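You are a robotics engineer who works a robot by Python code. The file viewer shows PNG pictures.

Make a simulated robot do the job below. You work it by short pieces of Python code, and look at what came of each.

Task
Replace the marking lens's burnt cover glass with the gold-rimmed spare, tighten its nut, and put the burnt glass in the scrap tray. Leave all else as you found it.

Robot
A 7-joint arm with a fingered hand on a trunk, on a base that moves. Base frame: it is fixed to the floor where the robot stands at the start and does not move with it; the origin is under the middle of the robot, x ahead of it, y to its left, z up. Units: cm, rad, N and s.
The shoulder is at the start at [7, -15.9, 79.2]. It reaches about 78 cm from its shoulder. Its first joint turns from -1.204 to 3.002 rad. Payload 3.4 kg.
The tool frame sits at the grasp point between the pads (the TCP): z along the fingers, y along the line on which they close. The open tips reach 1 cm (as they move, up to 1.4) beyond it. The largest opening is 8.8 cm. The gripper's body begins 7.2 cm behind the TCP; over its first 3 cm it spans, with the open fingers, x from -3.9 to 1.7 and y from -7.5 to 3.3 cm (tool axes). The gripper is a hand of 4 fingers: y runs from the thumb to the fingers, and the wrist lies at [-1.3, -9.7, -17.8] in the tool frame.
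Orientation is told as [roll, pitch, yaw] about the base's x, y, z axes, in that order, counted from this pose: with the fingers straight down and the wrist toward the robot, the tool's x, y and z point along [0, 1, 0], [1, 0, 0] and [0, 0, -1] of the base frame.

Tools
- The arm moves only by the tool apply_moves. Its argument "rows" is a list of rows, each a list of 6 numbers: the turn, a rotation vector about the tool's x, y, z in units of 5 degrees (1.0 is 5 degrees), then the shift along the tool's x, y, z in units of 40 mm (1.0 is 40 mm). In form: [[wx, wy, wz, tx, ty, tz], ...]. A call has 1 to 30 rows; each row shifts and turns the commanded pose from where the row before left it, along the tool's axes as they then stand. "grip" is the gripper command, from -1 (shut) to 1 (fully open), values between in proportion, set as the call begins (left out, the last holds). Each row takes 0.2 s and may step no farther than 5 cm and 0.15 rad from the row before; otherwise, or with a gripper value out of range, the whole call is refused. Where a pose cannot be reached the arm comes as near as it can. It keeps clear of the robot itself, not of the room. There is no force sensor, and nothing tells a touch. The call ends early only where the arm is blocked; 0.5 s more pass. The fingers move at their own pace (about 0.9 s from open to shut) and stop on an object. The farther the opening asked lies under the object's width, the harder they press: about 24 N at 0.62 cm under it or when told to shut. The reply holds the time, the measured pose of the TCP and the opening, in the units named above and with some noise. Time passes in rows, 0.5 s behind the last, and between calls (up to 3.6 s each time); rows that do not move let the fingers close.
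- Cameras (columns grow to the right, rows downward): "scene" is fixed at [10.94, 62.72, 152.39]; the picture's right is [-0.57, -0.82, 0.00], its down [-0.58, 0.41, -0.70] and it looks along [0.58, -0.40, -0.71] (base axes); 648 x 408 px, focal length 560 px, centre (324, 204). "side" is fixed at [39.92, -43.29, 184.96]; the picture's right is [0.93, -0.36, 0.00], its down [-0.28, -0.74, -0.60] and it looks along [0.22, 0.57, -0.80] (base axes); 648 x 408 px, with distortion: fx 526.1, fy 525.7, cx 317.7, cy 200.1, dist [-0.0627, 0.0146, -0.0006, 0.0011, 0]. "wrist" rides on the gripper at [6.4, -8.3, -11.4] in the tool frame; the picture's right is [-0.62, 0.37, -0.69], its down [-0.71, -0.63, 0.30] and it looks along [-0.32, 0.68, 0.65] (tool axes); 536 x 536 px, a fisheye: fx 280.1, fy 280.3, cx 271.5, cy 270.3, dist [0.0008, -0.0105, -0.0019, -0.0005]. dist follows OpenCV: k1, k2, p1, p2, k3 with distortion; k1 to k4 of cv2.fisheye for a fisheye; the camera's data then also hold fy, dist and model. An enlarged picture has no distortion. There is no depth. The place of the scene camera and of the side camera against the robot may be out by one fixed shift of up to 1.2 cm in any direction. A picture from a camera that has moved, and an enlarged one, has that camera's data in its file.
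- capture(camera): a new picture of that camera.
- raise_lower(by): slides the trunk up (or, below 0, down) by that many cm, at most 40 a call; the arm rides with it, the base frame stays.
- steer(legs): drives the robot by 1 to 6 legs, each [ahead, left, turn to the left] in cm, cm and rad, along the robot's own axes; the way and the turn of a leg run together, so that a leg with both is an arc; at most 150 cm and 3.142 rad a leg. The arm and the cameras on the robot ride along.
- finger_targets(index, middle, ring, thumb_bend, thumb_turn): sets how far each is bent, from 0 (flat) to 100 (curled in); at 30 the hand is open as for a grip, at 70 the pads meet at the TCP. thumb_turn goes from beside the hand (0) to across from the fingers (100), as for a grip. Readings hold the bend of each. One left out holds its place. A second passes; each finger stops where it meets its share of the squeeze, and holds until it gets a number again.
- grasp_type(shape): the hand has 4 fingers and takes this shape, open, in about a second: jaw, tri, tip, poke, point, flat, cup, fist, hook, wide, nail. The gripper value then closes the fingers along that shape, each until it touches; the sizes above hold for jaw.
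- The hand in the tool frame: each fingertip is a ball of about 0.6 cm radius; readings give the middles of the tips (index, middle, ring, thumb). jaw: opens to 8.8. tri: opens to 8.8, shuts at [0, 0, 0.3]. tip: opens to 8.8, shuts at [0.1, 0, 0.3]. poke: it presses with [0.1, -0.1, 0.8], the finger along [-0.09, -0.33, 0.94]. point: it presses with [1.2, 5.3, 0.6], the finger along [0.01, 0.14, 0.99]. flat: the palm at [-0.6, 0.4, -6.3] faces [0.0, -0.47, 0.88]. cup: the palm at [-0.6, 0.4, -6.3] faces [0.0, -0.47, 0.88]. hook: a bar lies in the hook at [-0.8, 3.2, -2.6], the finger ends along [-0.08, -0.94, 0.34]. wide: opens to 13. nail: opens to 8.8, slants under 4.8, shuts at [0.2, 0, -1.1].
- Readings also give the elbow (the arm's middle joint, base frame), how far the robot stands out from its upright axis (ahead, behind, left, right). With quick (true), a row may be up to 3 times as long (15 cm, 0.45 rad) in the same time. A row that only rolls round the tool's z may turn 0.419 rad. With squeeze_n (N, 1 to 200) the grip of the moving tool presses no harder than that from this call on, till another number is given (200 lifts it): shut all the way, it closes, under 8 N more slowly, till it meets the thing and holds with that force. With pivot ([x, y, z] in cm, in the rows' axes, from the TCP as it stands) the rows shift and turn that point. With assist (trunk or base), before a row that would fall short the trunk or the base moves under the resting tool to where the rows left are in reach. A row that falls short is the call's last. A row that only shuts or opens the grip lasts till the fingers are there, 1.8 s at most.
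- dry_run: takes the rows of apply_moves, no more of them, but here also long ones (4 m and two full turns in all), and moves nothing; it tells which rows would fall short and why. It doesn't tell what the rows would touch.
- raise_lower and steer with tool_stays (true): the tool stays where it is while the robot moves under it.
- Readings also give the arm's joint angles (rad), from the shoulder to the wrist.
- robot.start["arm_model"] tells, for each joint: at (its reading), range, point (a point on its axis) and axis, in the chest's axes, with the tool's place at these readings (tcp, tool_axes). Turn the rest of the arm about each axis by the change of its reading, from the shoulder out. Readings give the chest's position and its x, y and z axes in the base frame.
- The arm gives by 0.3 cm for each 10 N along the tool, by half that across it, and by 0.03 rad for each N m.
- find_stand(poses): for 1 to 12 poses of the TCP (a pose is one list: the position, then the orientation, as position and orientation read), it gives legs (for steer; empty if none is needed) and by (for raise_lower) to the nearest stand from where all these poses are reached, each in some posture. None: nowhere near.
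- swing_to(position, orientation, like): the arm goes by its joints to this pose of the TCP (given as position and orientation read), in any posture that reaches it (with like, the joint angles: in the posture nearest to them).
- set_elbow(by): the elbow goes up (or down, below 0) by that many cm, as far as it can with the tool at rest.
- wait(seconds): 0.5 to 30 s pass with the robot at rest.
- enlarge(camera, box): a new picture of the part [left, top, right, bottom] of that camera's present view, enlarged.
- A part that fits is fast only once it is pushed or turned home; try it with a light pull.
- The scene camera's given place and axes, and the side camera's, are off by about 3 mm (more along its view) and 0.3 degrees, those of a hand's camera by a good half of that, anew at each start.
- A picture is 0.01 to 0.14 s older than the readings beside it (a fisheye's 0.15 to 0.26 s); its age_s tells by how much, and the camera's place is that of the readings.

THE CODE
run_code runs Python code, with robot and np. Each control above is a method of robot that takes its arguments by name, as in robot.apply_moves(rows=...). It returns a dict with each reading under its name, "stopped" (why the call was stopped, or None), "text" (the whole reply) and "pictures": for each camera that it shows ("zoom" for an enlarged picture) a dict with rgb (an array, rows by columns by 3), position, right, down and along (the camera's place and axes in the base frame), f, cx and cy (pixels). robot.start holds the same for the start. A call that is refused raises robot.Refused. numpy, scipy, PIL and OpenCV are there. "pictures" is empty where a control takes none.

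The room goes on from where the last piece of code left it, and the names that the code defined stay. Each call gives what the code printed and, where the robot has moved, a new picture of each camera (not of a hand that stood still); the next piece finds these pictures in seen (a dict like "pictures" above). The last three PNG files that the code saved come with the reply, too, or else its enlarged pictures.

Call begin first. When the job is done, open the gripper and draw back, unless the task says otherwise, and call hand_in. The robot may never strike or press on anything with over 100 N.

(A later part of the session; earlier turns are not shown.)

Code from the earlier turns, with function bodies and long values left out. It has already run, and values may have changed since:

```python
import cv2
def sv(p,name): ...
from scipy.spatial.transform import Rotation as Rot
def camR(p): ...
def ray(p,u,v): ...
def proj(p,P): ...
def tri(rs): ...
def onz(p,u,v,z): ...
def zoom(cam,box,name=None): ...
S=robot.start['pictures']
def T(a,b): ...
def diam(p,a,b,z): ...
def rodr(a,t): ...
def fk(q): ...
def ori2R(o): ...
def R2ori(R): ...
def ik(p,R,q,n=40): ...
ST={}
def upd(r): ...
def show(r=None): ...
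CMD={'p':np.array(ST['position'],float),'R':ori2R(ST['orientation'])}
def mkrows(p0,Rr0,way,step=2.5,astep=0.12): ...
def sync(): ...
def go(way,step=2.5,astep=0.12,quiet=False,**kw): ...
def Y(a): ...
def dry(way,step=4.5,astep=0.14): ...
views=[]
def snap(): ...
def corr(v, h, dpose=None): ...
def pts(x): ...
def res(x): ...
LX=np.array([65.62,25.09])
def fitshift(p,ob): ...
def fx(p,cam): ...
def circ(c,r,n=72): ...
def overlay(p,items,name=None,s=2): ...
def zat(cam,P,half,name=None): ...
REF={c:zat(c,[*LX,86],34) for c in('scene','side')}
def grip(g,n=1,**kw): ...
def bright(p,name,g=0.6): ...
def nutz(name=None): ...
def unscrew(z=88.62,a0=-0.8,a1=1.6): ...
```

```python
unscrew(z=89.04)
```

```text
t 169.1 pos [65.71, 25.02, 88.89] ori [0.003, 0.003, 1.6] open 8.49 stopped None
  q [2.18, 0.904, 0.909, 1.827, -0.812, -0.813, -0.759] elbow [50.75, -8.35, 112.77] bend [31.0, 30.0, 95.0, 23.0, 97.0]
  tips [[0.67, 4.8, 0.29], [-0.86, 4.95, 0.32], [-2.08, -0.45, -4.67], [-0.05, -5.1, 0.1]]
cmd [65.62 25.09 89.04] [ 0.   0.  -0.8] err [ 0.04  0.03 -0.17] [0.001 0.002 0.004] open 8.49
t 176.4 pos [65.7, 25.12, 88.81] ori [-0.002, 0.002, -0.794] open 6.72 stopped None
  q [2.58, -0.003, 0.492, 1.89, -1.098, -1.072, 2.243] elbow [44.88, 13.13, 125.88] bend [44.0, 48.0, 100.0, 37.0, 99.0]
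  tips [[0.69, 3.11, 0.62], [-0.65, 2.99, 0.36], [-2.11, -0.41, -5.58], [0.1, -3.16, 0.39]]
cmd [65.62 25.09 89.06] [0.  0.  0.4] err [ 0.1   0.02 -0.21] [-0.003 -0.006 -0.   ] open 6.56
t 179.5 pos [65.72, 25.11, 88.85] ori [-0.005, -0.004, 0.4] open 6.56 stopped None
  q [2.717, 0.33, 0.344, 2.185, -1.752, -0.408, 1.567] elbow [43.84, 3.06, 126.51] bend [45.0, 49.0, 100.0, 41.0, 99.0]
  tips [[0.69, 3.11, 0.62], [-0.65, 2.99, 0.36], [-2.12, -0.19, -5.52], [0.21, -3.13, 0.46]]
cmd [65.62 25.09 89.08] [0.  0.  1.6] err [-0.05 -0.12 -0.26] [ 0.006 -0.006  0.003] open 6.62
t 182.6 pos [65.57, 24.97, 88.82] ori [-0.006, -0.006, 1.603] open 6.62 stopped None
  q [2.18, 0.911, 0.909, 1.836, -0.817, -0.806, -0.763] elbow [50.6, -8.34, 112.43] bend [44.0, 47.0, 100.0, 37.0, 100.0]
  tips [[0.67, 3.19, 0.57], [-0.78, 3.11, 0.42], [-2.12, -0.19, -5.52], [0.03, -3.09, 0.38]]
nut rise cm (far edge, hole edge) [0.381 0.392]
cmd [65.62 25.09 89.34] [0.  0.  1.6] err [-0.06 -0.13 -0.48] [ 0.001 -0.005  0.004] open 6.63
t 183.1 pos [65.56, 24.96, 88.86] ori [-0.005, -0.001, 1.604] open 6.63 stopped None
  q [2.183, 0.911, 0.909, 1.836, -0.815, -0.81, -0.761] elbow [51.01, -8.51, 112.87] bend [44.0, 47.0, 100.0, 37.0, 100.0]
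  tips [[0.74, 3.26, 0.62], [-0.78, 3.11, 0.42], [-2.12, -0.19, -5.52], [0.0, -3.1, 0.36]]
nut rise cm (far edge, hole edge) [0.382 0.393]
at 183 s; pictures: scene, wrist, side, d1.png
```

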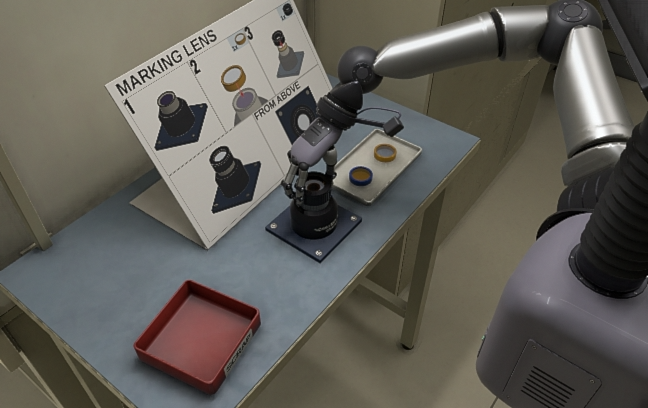

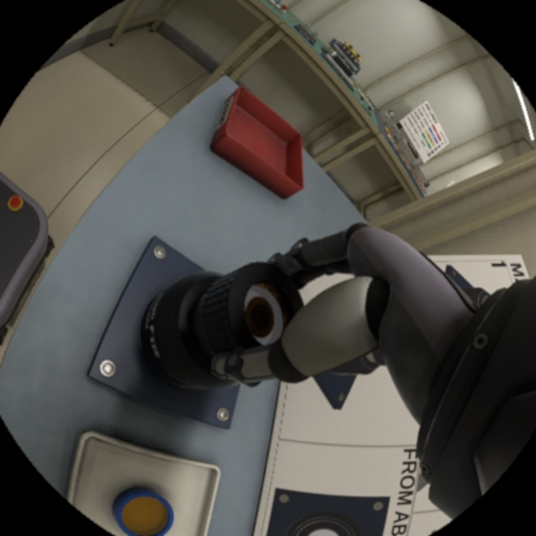

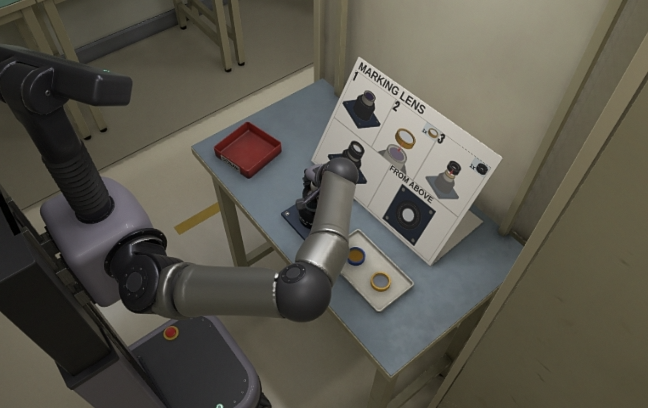

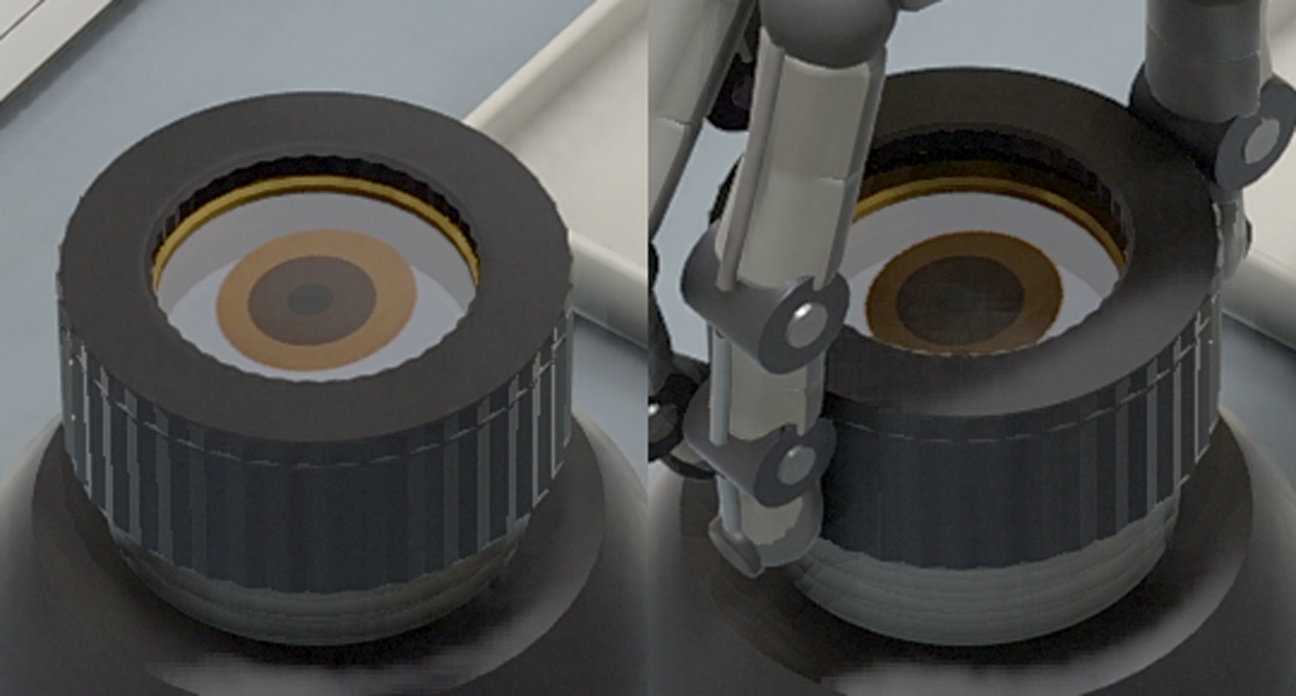

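```python
def nutrise():
    p=zat('scene',[*LX,86],34)
    def edge(q):
        g=np.asarray(q['rgb']).astype(float).mean(2); y0,y1=3,62
        pr=g[y0:y1,312:332].mean(1); d=-np.diff(pr); k=d.argmax(); w=d[max(0,k-2):k+3].clip(0)
        return y0+(w*np.arange(max(0,k-2),max(0,k-2)+len(w))).sum()/w.sum()
    return (edge(REF['scene'])-edge(p))/(proj(p,[*LX,89])-proj(p,[*LX,90]))[0,1]
def brief(tag=''):
    print(tag,'err',np.array(ST['position'])-CMD['p'],'yawerr %.3f'%(ST['orientation'][2]-R2ori(CMD['R'])[2]),'open',ST['opening'],ST['bend'],[ST['fingertips'][i] for i in(0,1,3)])
def unscrew2(z,a0=-0.8,a1=1.6):
    go([([*LX,CMD['p'][2]-0.26],Y(a1))],quiet=True)
    upd(robot.apply_moves(rows=[[0]*6],grip=1)); upd(robot.grasp_type(shape='tri'))
    go([([*LX,z],Y((a0+a1)/2)),([*LX,z],Y(a0))],astep=0.14,quiet=True); brief('free')
    upd(robot.apply_moves(rows=[[0]*6]*2,grip=-1)); brief('grip')
    go([([*LX,z+.04],Y(a1))],astep=0.1,quiet=True); h0=nutrise(); brief('turned')
    go([([*LX,z+.3],Y(a1))],quiet=True); h1=nutrise(); print('rise',h0,h1); return h0,h1
h=0.38
for k in range(3):
    h0,h1=unscrew2(88.8+h)
    if h1-h0>0.05 or abs(h0-h-0.039)>0.02: break
    h=h0
nutz('d1.png');
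```

```text
free err [-0.01  0.03 -0.28] yawerr 0.000 open 8.13 [31.0, 30.0, 95.0, 33.0, 97.0] [[0.75, 4.97, 0.27], [-0.75, 5.0, 0.23], [-0.01, -4.88, 0.07]]
grip err [-0.02  0.02 -0.28] yawerr 0.002 open 5.15 [48.0, 48.0, 97.0, 45.0, 100.0] [[0.77, 2.98, 0.29], [-0.69, 2.95, 0.31], [0.05, -3.26, 0.27]]
turned err [-0.01  0.07 -0.3 ] yawerr -0.001 open 4.49 [48.0, 49.0, 100.0, 50.0, 99.0] [[0.77, 2.98, 0.29], [-0.69, 2.95, 0.31], [0.16, -3.11, 0.29]]
rise 0.43375335387461345 0.5523467398986665
nut rise cm (far edge, hole edge) [ 0.552 -0.383]
at 203 s; pictures: scene, wrist, side, d1.png
```

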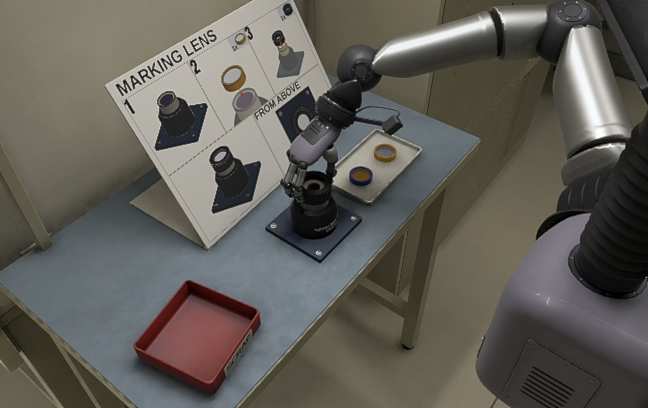

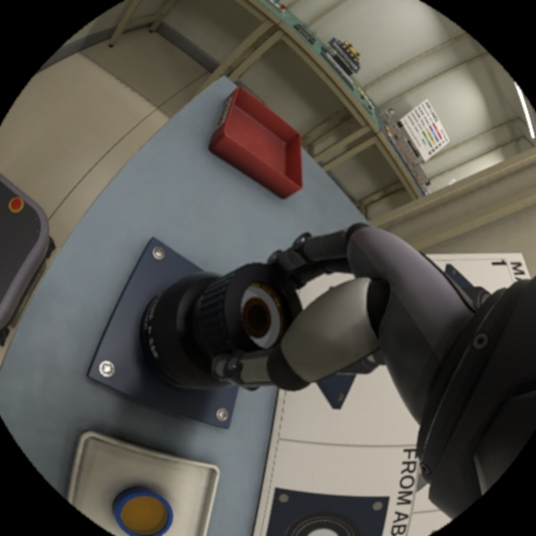

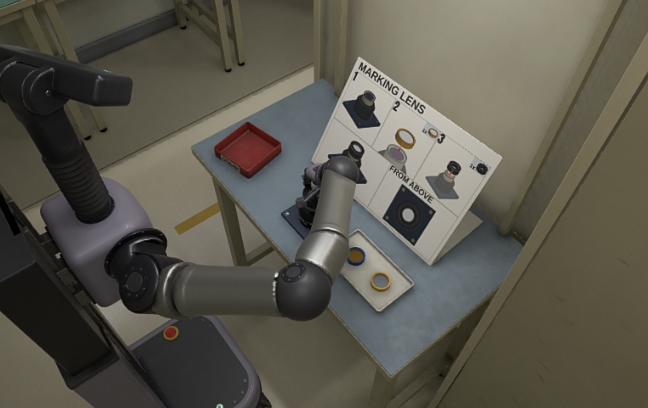

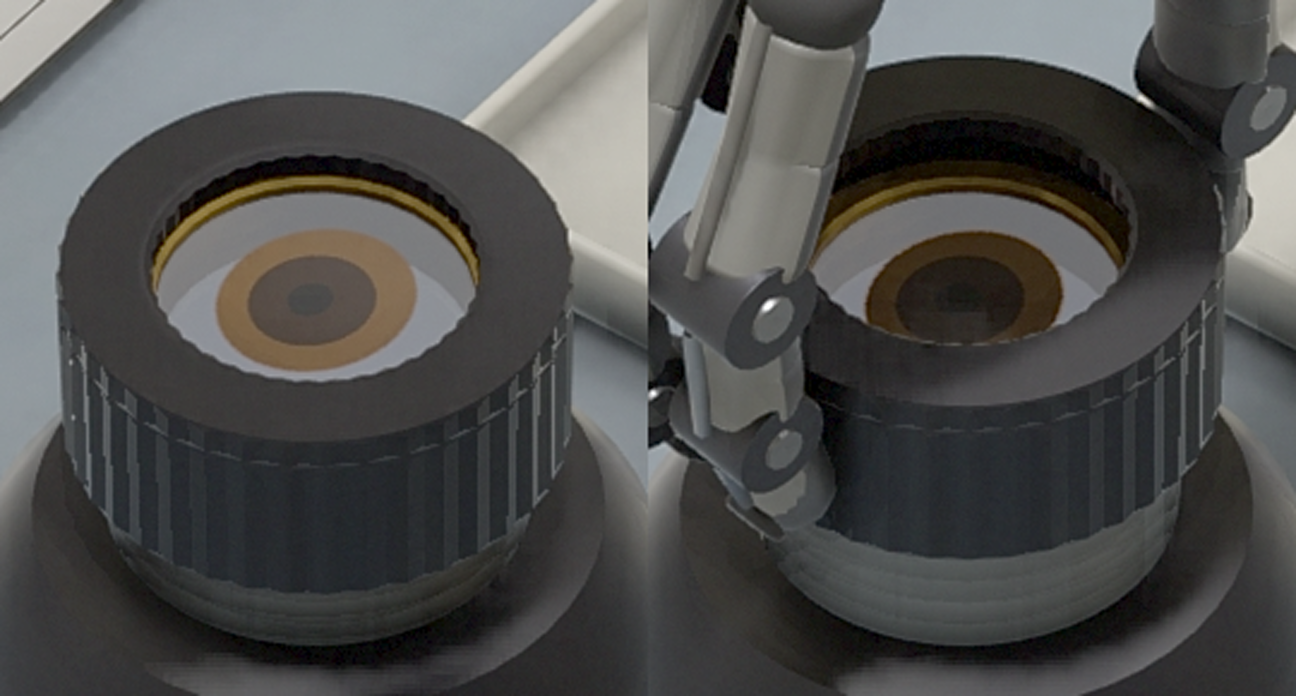

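```python
print(ST['position'],CMD['p'])
CMD['p']=CMD['p']+np.array([0,0.03,-0.3])
go([([*LX,89.8],Y(1.6))],step=0.2); zat('scene',[*LX,87],34,'d1.png')
go([([*LX,90.6],Y(1.6))],step=0.2); zat('scene',[*LX,88],34,'d2.png'); show()
```

```text
[65.57, 25.13, 89.19] [65.62 25.09 89.48]
cmd [65.62 25.09 89.8 ] [0.  0.  1.6] err [ 0.08 -0.15 -0.05] [-0.003  0.001  0.001] open 4.44
cmd [65.62 25.09 90.6 ] [0.  0.  1.6] err [ 0.15 -0.08  0.07] [-0.003  0.001  0.001] open 4.44
t 205.8 pos [65.77, 25.01, 90.67] ori [0.001, 0.003, 1.601] open 4.44 stopped None
  q [2.215, 0.906, 0.923, 1.82, -0.798, -0.853, -0.747] elbow [50.26, -8.05, 113.31] bend [49.0, 49.0, 100.0, 50.0, 100.0]
  tips [[0.81, 2.84, 0.36], [-0.66, 2.94, 0.25], [-2.12, -0.43, -5.52], [-0.03, -3.27, 0.33]]
at 206 s; pictures: scene, wrist, side, d1.png, d2.png
```

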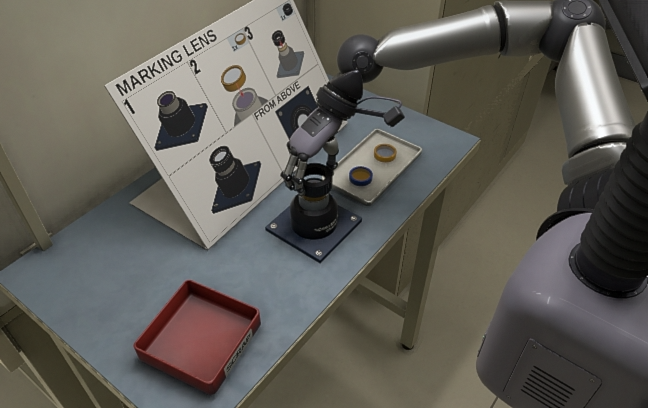

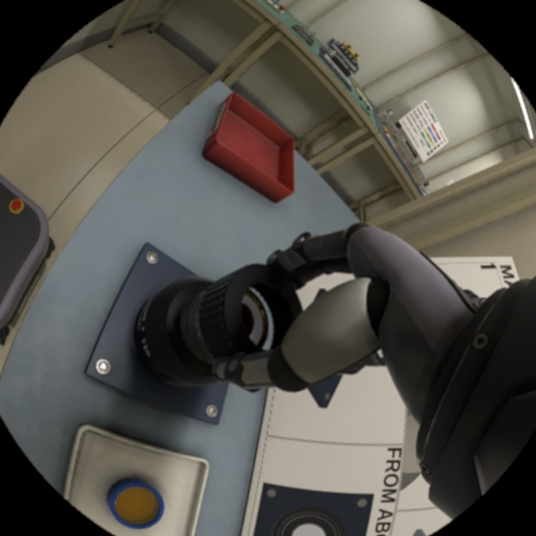

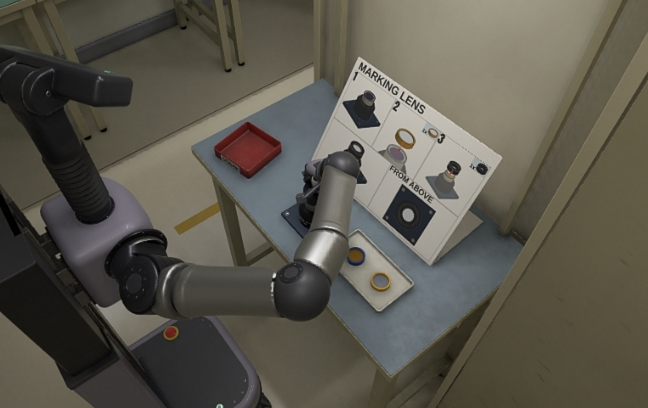

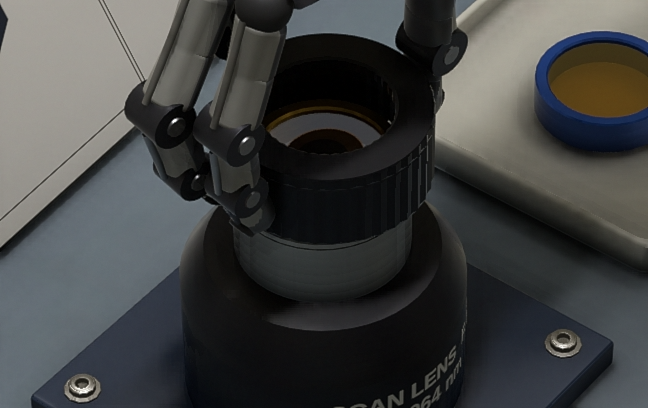

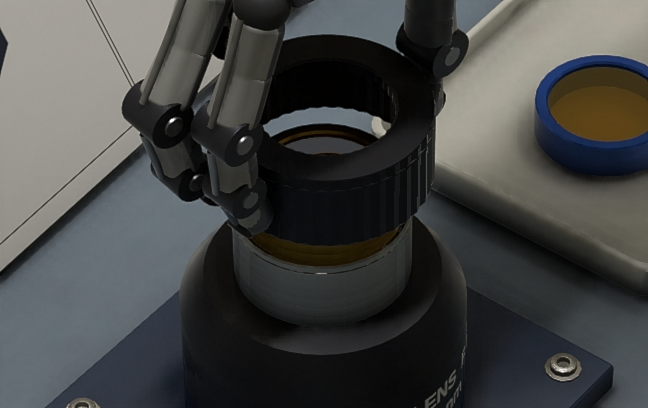

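```python
go([([*LX,92],Y(1.6))],step=0.4)
NX=np.array([60.8,38.0])
go([([*LX,95],Y(1.6))],step=1.0)
go([([*NX,95],Y(0.6))],step=1.5,astep=0.1)
go([([*NX,82.5],Y(0.6))],step=1.2); show()
p=zat('scene',[*NX,81],40); overlay(p,[circ([*NX,82.5-1.63],2.85),circ([*NX,82.5+0.77],2.85)],'d1.png')
GREF={c:zat(c,[*LX,86],34) for c in('scene','side')}
overlay(GREF['scene'],[circ([*LX,88.9],2.2),circ([*LX,87.7],2.4)],'d2.png');
```

```text
cmd [65.62 25.09 92.  ] [0.  0.  1.6] err [-0.01 -0.16  0.  ] [-0.003  0.001  0.001] open 4.35
cmd [65.62 25.09 95.  ] [0.  0.  1.6] err [ 0.03 -0.1  -0.07] [-0.003  0.001  0.001] open 4.29
cmd [60.8 38.  95. ] [0.  0.  0.6] err [ 0.04 -0.09 -0.03] [-0.001  0.002  0.002] open 4.3
cmd [60.8 38.  82.5] [0.  0.  0.6] err [ 0.03 -0.2   0.15] [-0.001  0.002  0.002] open 4.3
t 214.1 pos [60.83, 37.8, 82.65] ori [0.0, 0.002, 0.602] open 4.3 stopped None
  q [2.395, 0.072, 0.623, 2.028, -2.009, -0.492, 1.88] elbow [48.81, 12.49, 122.21] bend [49.0, 49.0, 100.0, 55.0, 100.0]
  tips [[0.77, 2.87, 0.33], [-0.68, 3.04, 0.42], [-2.12, -0.43, -5.52], [0.05, -3.34, 0.22]]
at 214 s; pictures: scene, wrist, side, d1.png, d2.png
```

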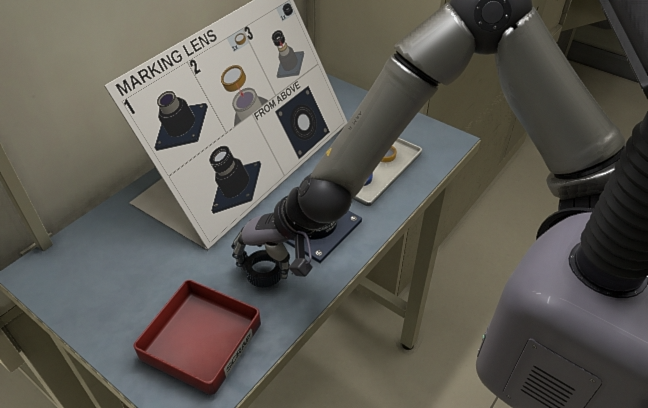

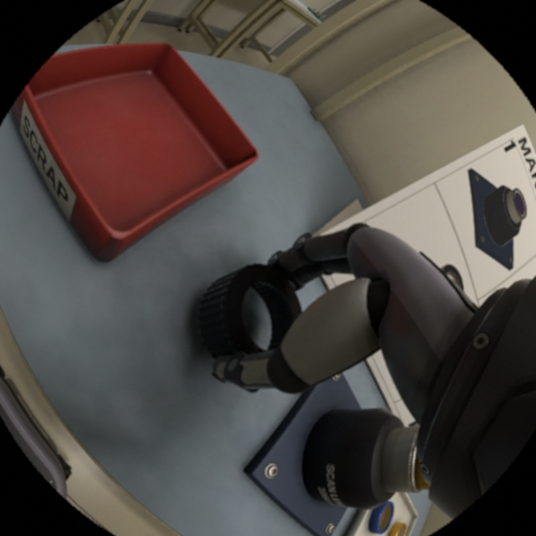

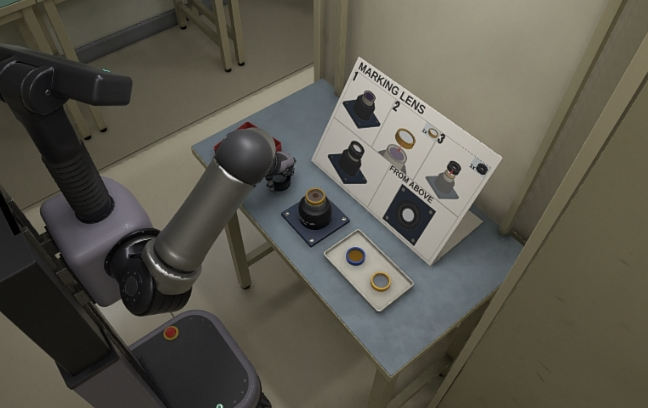

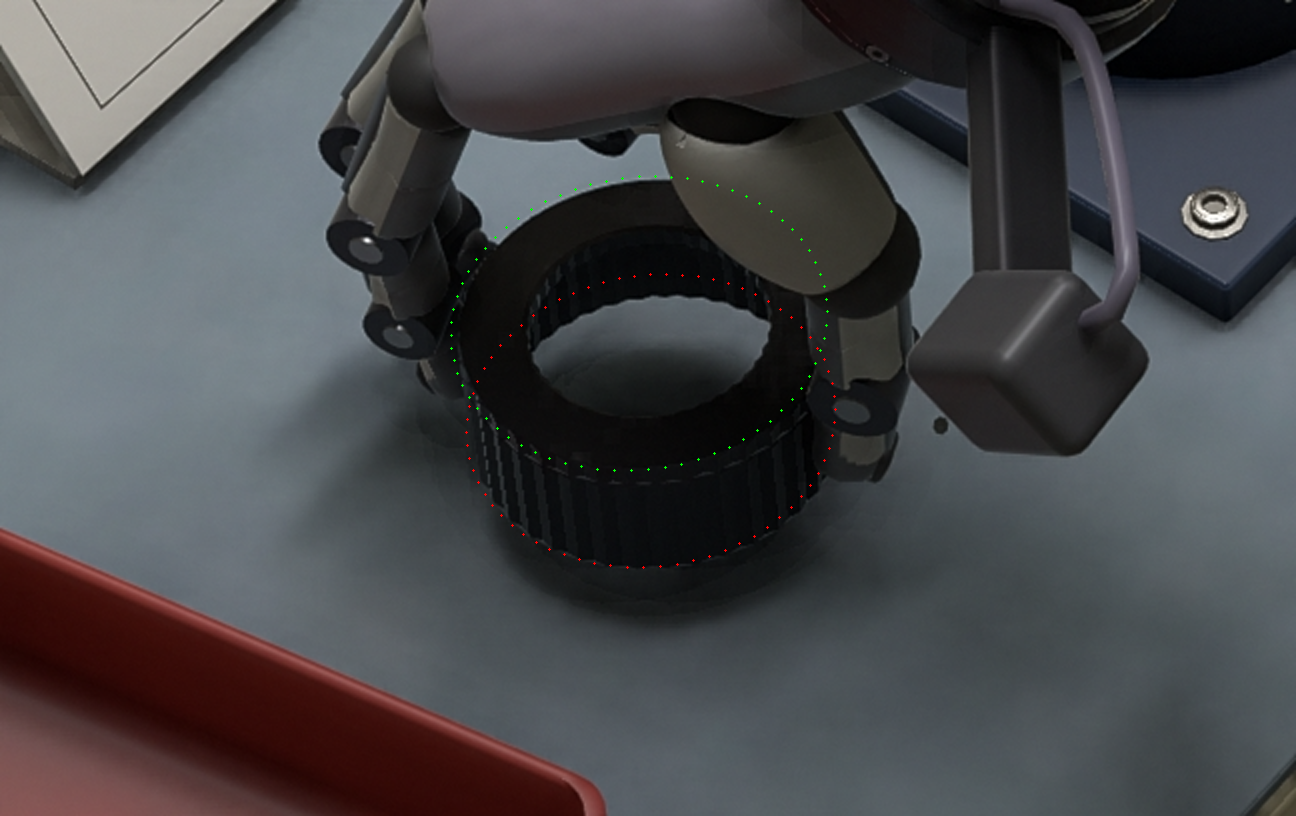

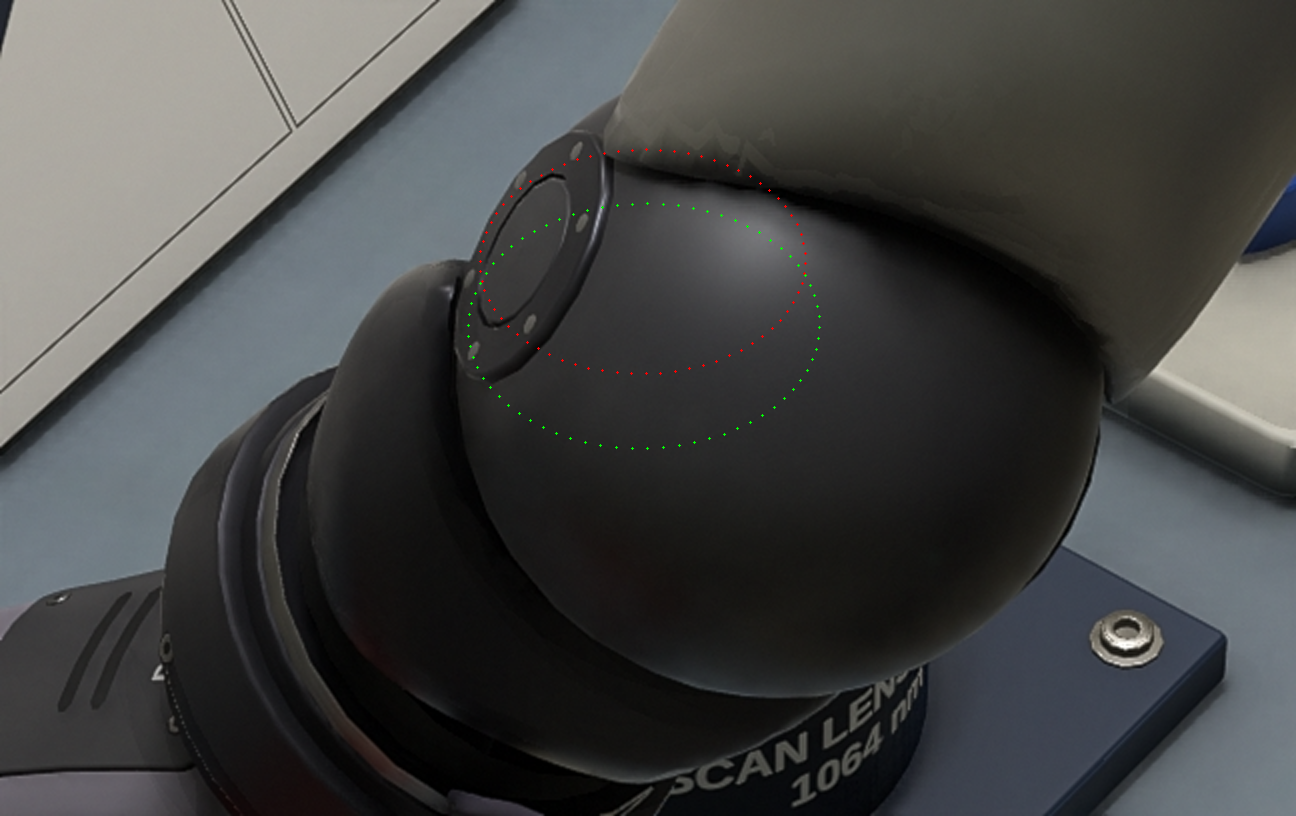

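```python
CMD['p']=CMD['p']+np.array([0.04,-0.12,0.0])
def track(P,half,cam='scene',box=None):
    p=zat(cam,P,half); return p
def shift(a,b,box):
    x0,y0,x1,y1=box
    A=np.asarray(a['rgb']).astype(np.float32).mean(2); B=np.asarray(b['rgb']).astype(np.float32).mean(2)
    m=30; R=cv2.matchTemplate(B[max(0,y0-m):y1+m,max(0,x0-m):x1+m],A[y0:y1,x0:x1],cv2.TM_CCOEFF_NORMED)
    j,i=np.unravel_index(R.argmax(),R.shape)
    def sub(v): return 0.5*(v[0]-v[2])/(v[0]-2*v[1]+v[2]) if len(v)==3 else 0
    return np.array([i+sub(R[j,i-1:i+2])+max(0,x0-m)-x0,j+sub(R[j-1:j+2,i])+max(0,y0-m)-y0]),R.max()
go([([*NX,81.5],Y(0.6))],step=0.4)
pa=track([*NX,81],40); sc_=(proj(pa,[*NX,80])-proj(pa,[*NX,81]))[0,1]; prev=0
for z in [81.3,81.15,81.0,80.85,80.7]:
    go([([*NX,z],Y(0.6))],quiet=True); upd(robot.wait(seconds=0.5)); pb=track([*NX,81],40)
    d,c=shift(pa,pb,(260,120,370,220)); print(z,ST['position'],d/sc_,c)
    if z<81.2 and d[1]/sc_-prev<0.06: break
    prev=d[1]/sc_
sv(pb,'d1.png')
```

```text
cmd [60.8 38.  81.5] [0.  0.  0.6] err [ 0.07  0.03 -0.02] [-0.001  0.002  0.002] open 4.3
81.3 [60.85, 38.03, 81.28] [0.01  0.217] 0.99034876
81.15 [60.85, 38.11, 81.18] [-0.024  0.356] 0.9848119
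81.0 [60.84, 38.12, 81.15] [-0.055  0.394] 0.9846898
at 219 s; pictures: scene, wrist, side, d1.png
```

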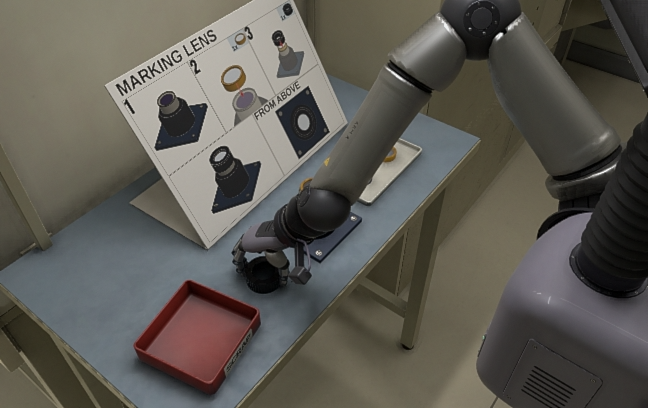

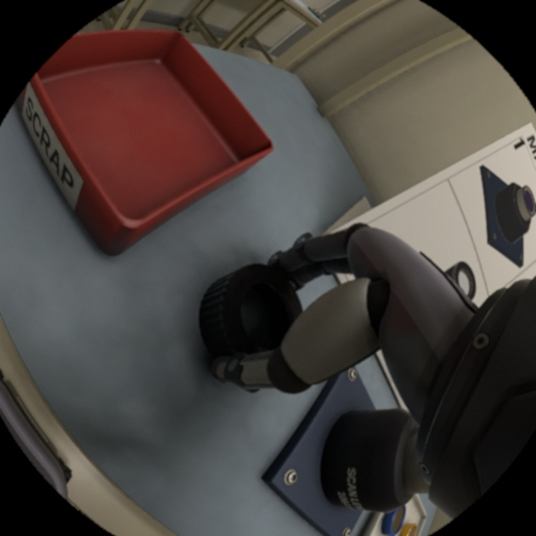

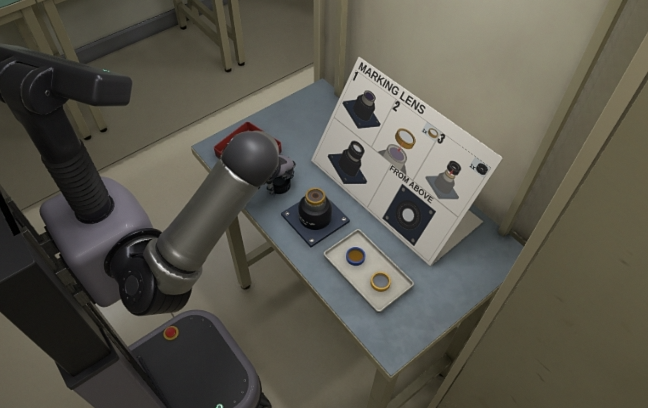

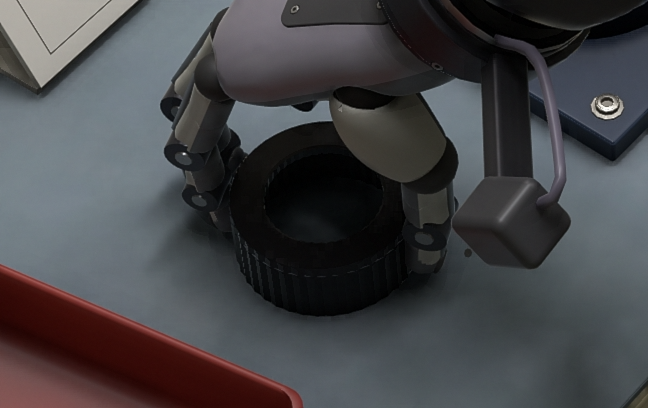

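```python
go([([*NX,81.1],Y(0.6))],quiet=True)
grip(1,1); upd(robot.grasp_type(shape='tri'))
go([([*NX,86],Y(0.6))],step=1.0); go([([*NX,97],Y(0.6))])
go([([66,22,100],Y(1.2))])
GREF={c:zat(c,[*LX,86],34) for c in('scene','side')}
overlay(GREF['scene'],[circ([*LX,88.9],2.2),circ([*LX,87.7],2.4)],'d1.png');
overlay(zat('wrist',[*LX,88],45),[circ([*LX,88.9],2.2),circ([*LX,87.7],2.4)],'d2.png');
overlay(zat('scene',[*NX,81],34),[circ([*NX,79.45],2.85),circ([*NX,81.85],2.85)],'d3.png');
```

```text
t 220.6 pos [60.77, 38.12, 81.13] ori [0.001, 0.002, 0.602] open 8.82 stopped None
  q [2.34, 0.07, 0.63, 2.018, -2.075, -0.522, 1.927] elbow [49.64, 13.09, 121.14] bend [30.0, 30.0, 95.0, 30.0, 97.0]
  tips [[0.84, 5.07, 0.2], [-0.73, 5.03, 0.25], [-2.07, -0.65, -4.67], [0.01, -5.04, 0.08]]
cmd [60.8 38.  86. ] [0.  0.  0.6] err [-0.08  0.08 -0.04] [-0.     0.002  0.002] open 8.82
cmd [60.8 38.  97. ] [0.  0.  0.6] err [-0.02  0.   -0.03] [-0.     0.002  0.002] open 8.82
cmd [ 66.  22. 100.] [0.  0.  1.2] err [0.   0.34 0.21] [0.003 0.001 0.003] open 8.82
at 227 s; pictures: scene, wrist, side, d1.png, d2.png, d3.png
```

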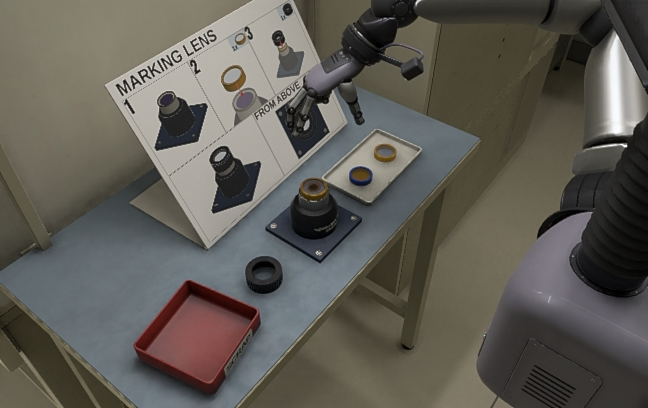

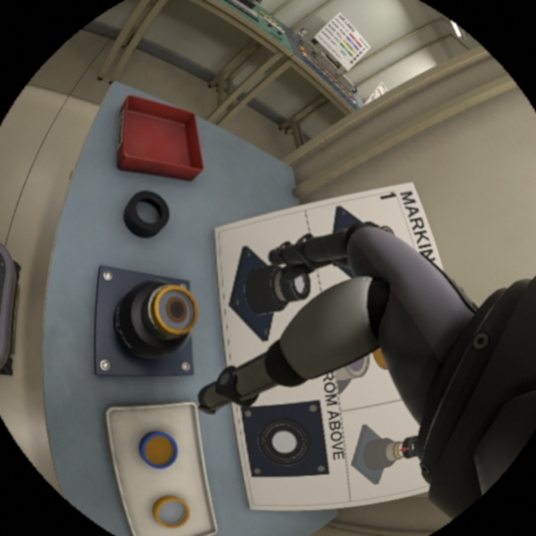

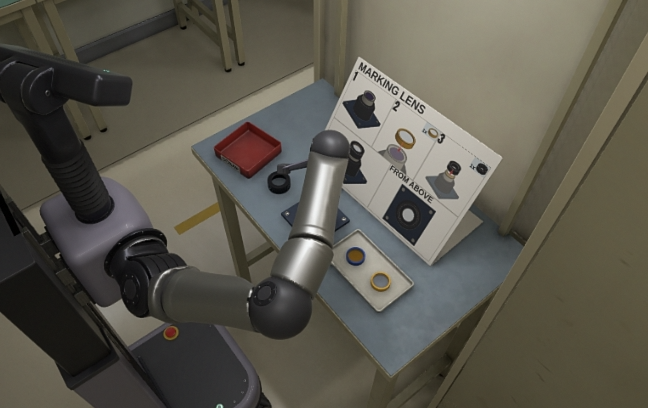

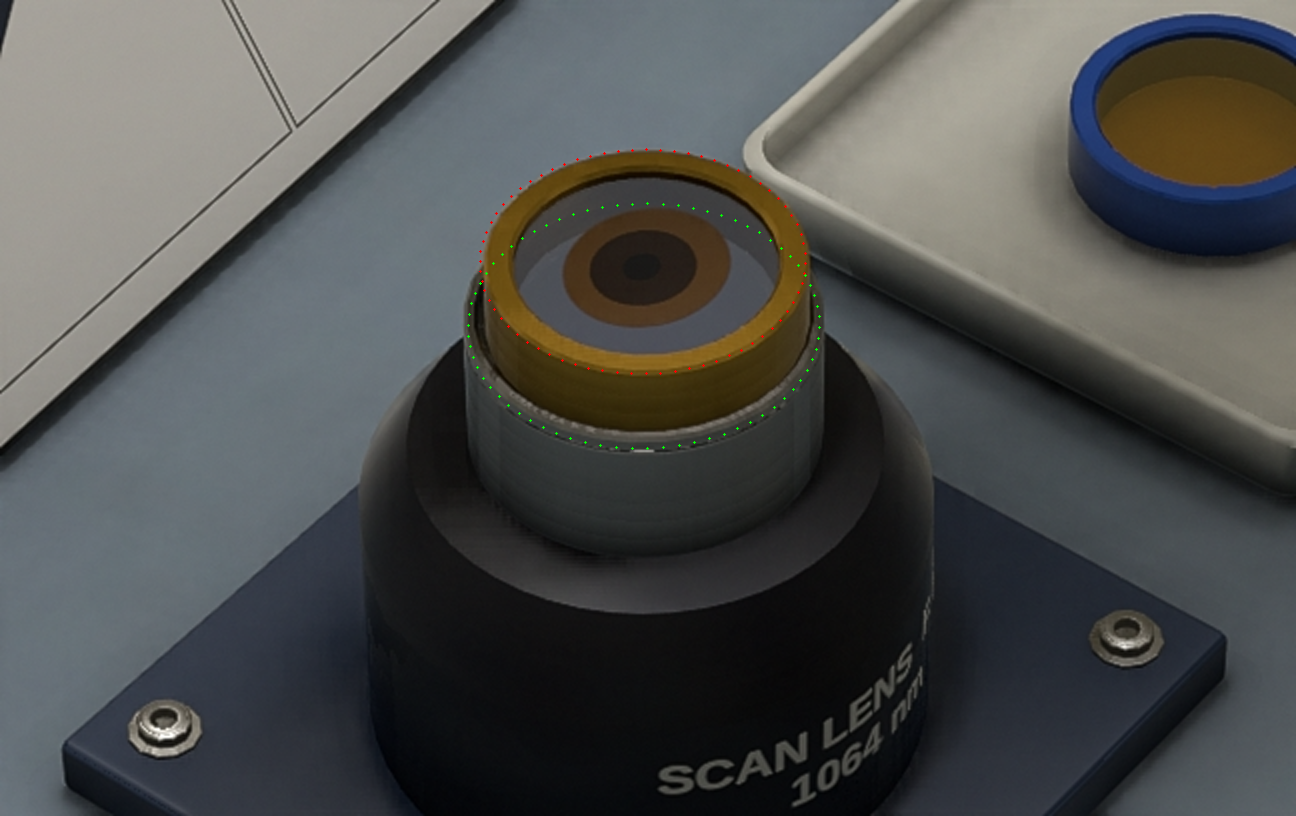

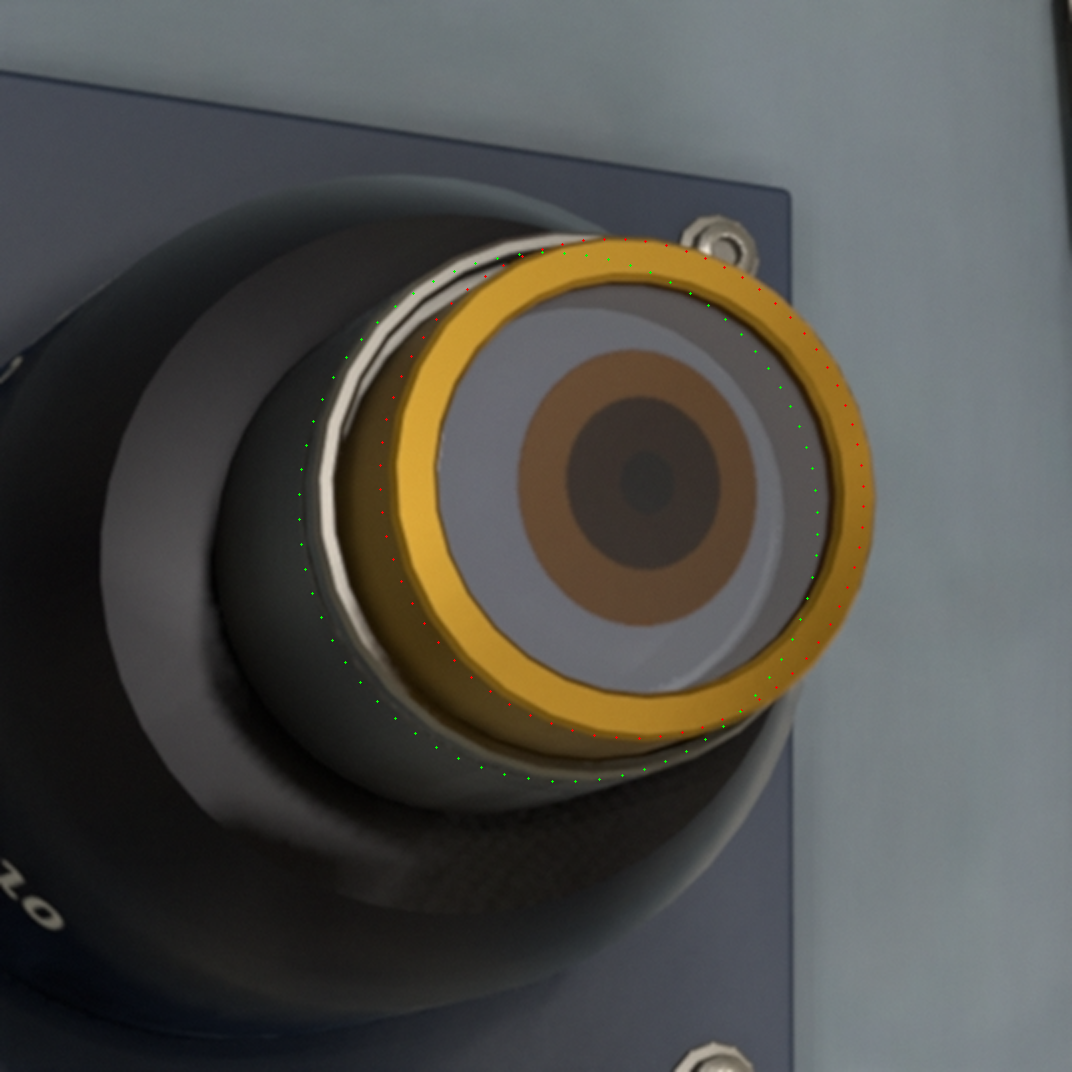

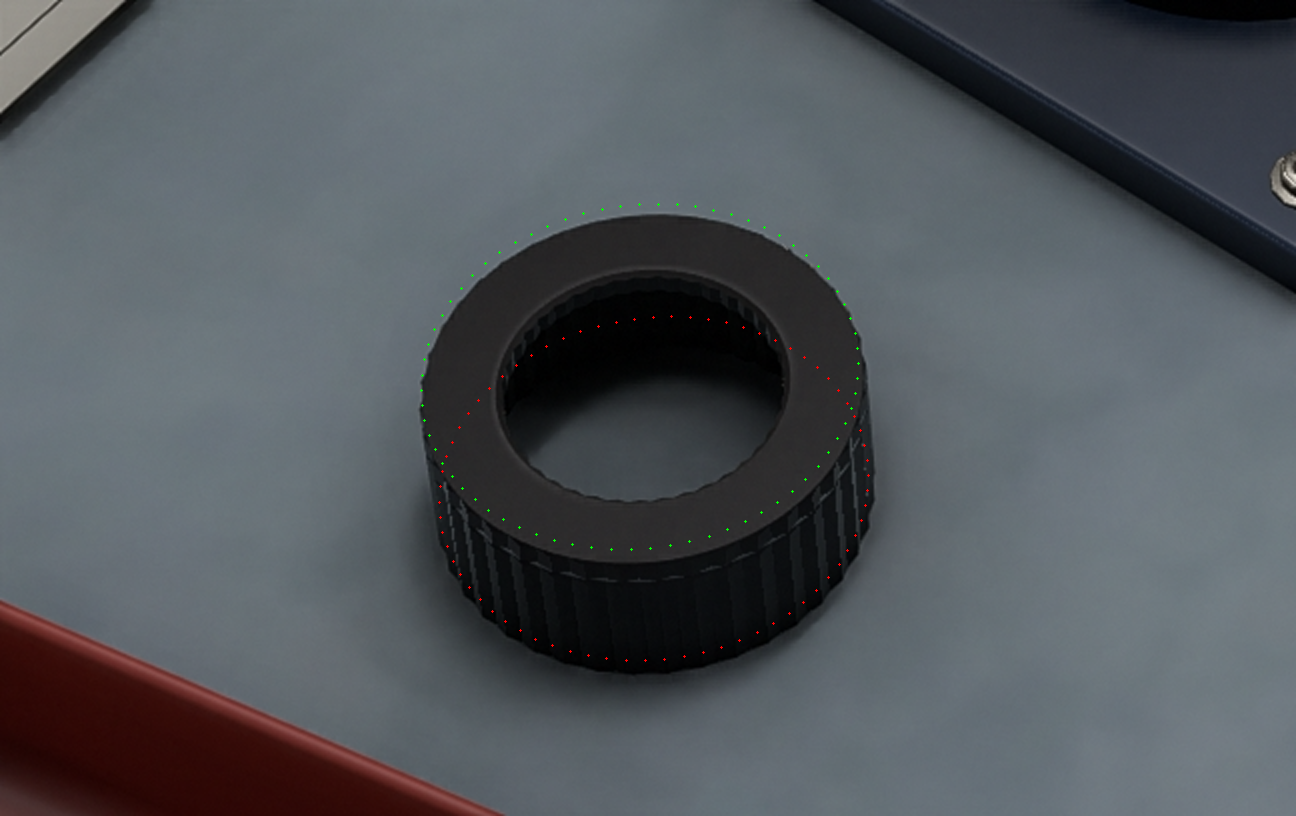

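```python
def meas(n=4):
    P=[];O=[]
    for _ in range(n):
        upd(robot.wait(seconds=1.0)); P.append(ST['position']); O.append(ori2R(ST['orientation']))
    return np.mean(P,0),Rot.from_matrix(np.array(O)).mean().as_matrix(),np.std(P,0)
def resync(n=5):
    p,R,s=meas(n); print('resync',p-CMD['p'],Rot.from_matrix(R@CMD['R'].T).as_rotvec(),'sd',s); CMD['p']=p; CMD['R']=R
GY=0.8
go([([*LX,93],Y(GY))],grip=0.6); resync(6)
go([([*LX,88.85],Y(GY))],step=0.8); show()
zat('scene',[*LX,88],34,'d1.png'); zat('side',[*LX,88],34,'d2.png'); zat('wrist',[*LX,88],70,'d3.png');
```

```text
cmd [65.62 25.09 93.  ] [0.  0.  0.8] err [-0.12 -0.01  0.1 ] [ 0.005 -0.001  0.003] open 7.12
resync [-0.11 -0.03  0.09] [ 0.005 -0.001  0.003] sd [0. 0. 0.]
cmd [65.62 25.09 88.85] [0.  0.  0.8] err [0.15 0.04 0.05] [-0.006 -0.001  0.002] open 7.12
t 235.8 pos [65.77, 25.13, 88.9] ori [-0.005, 0.004, 0.802] open 7.12 stopped None
  q [2.519, 0.752, 0.571, 2.121, -1.585, -0.531, 0.757] elbow [47.9, -6.23, 119.26] bend [38.0, 38.0, 95.0, 37.0, 98.0]
  tips [[0.7, 4.14, 0.29], [-0.71, 4.11, 0.26], [-2.16, -0.58, -4.65], [0.04, -4.18, 0.27]]
at 236 s; pictures: scene, wrist, side, d1.png, d2.png, d3.png
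```

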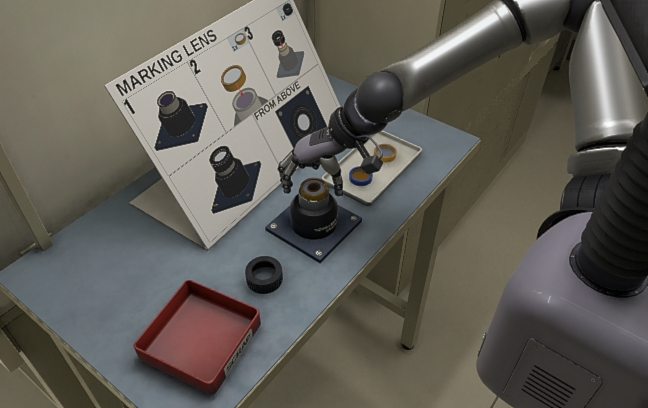

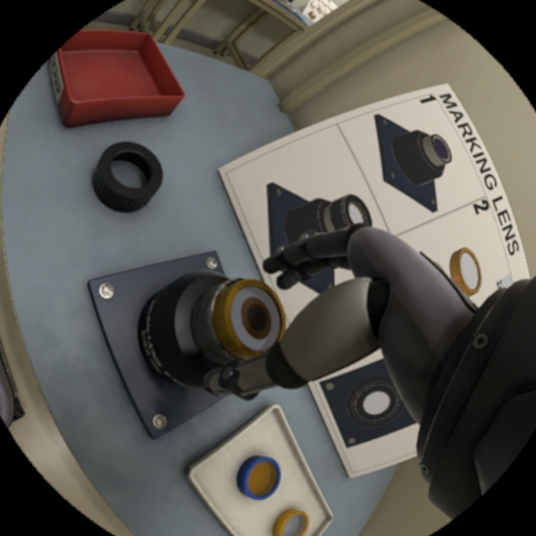

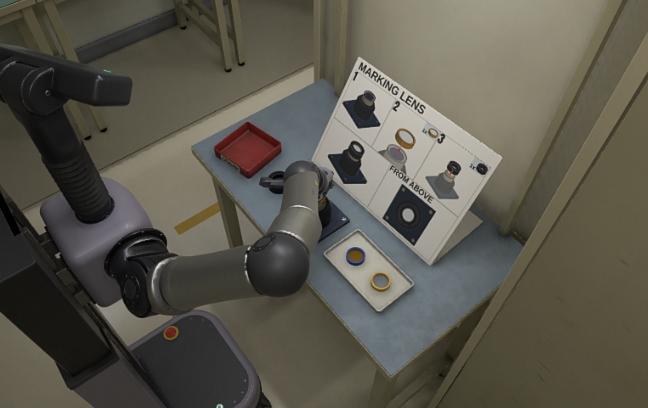

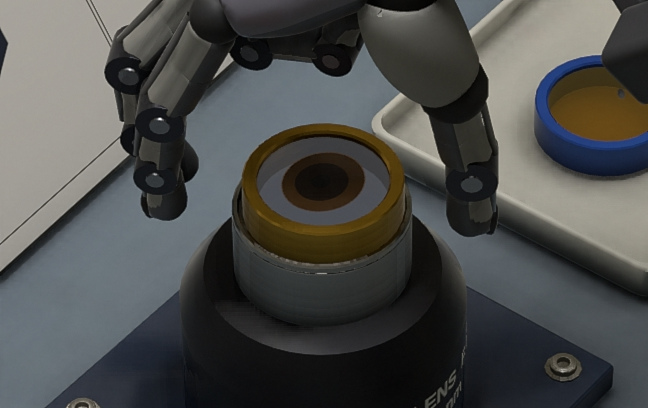

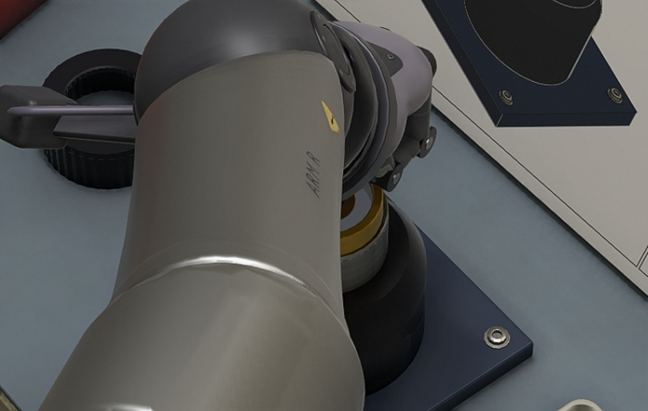

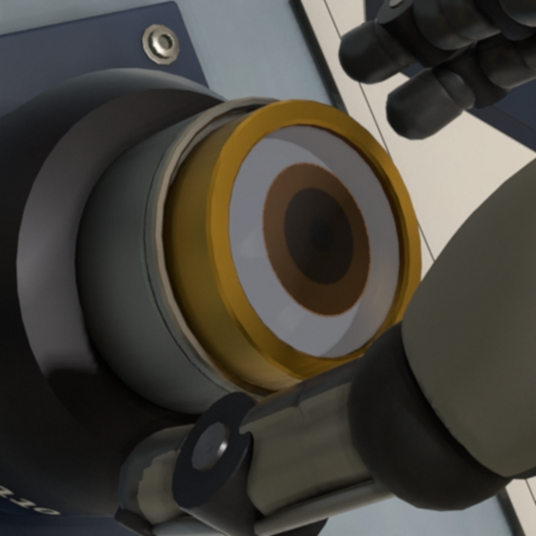

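```python
SAMP=[(v['tp'],v['tR'],np.array(v['position']),camR(v).T) for v in views]
w=S['wrist']; SAMP.append((np.array(robot.start['position']),ori2R(robot.start['orientation']),np.array(w['position']),camR(w).T))
def upd(r):
    ST.update({k:v for k,v in r.items() if k not in('pictures',)})
    w=r.get('pictures',{}).get('wrist')
    if w is not None and 'position' in r: SAMP.append((np.array(r['position']),ori2R(r['orientation']),np.array(w['position']),camR(w).T))
    return r
def camtcp(w=None):
    if w is None: w=robot.capture(camera='wrist')['pictures']['wrist']
    Rc=Rot.from_matrix(np.array([s[1].T@s[3] for s in SAMP])).mean().as_matrix()
    off=np.mean([(s[3]@Rc.T).T@(s[2]-s[0]) for s in SAMP],0)
    R=Rot.from_matrix(camR(w).T@Rc.T).as_matrix(); return np.array(w['position'])-R@off,R,off
p,R,off=camtcp(); print(p,R2ori(R),off)
for v in views: 
    p,R,_=camtcp(v); print(p,R2ori(R))
```

```text
[65.854 25.136 88.754] [-0.006  0.003  0.803] [  6.379  -8.339 -11.307]
[66.266 26.179 96.107] [0.003 0.001 0.298]
[66.17  26.355 99.078] [ 0.003  0.    -0.703]
[66.188 26.183 94.059] [-0.     0.002 -0.3  ]
[66.223 26.099 96.945] [-0.001  0.001  1.002]
[ 66.055  26.197 100.197] [-0.002  0.001  1.803]
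[64.169 24.025 95.005] [-0.     0.001  1.401]
[ 68.183  27.058 103.114] [0.001 0.003 0.304]
at 236 s; pictures: none, as the robot has not moved
```

```python
CMD['p']=CMD['p']+np.array([0.14,0.03,-0.07]); CMD['R']=Rot.from_rotvec([-0.005,0.001,0.001]).as_matrix()@CMD['R']
go([([*LX,88.8],Y(GY))])
grip(-1,3,squeeze_n=8)
zat('scene',[*LX,88],34,'d1.png'); WREF=zoom('wrist',[180,245,340,405],'d2.png')
```

```text
cmd [65.62 25.09 88.8 ] [0.  0.  0.8] err [ 0.   -0.01  0.11] [-0.006 -0.    -0.005] open 7.12
t 238.8 pos [65.56, 25.19, 88.72] ori [-0.004, 0.004, 0.795] open 4.19 stopped None
  q [2.522, 0.749, 0.569, 2.128, -1.595, -0.532, 0.782] elbow [47.68, -6.36, 119.51] bend [52.0, 52.0, 99.0, 50.0, 100.0]
  tips [[0.69, 2.59, 0.31], [-0.84, 2.55, 0.29], [-2.08, -0.6, -5.12], [0.11, -2.89, 0.29]]
at 239 s; pictures: scene, wrist, side, d1.png, d2.png
```

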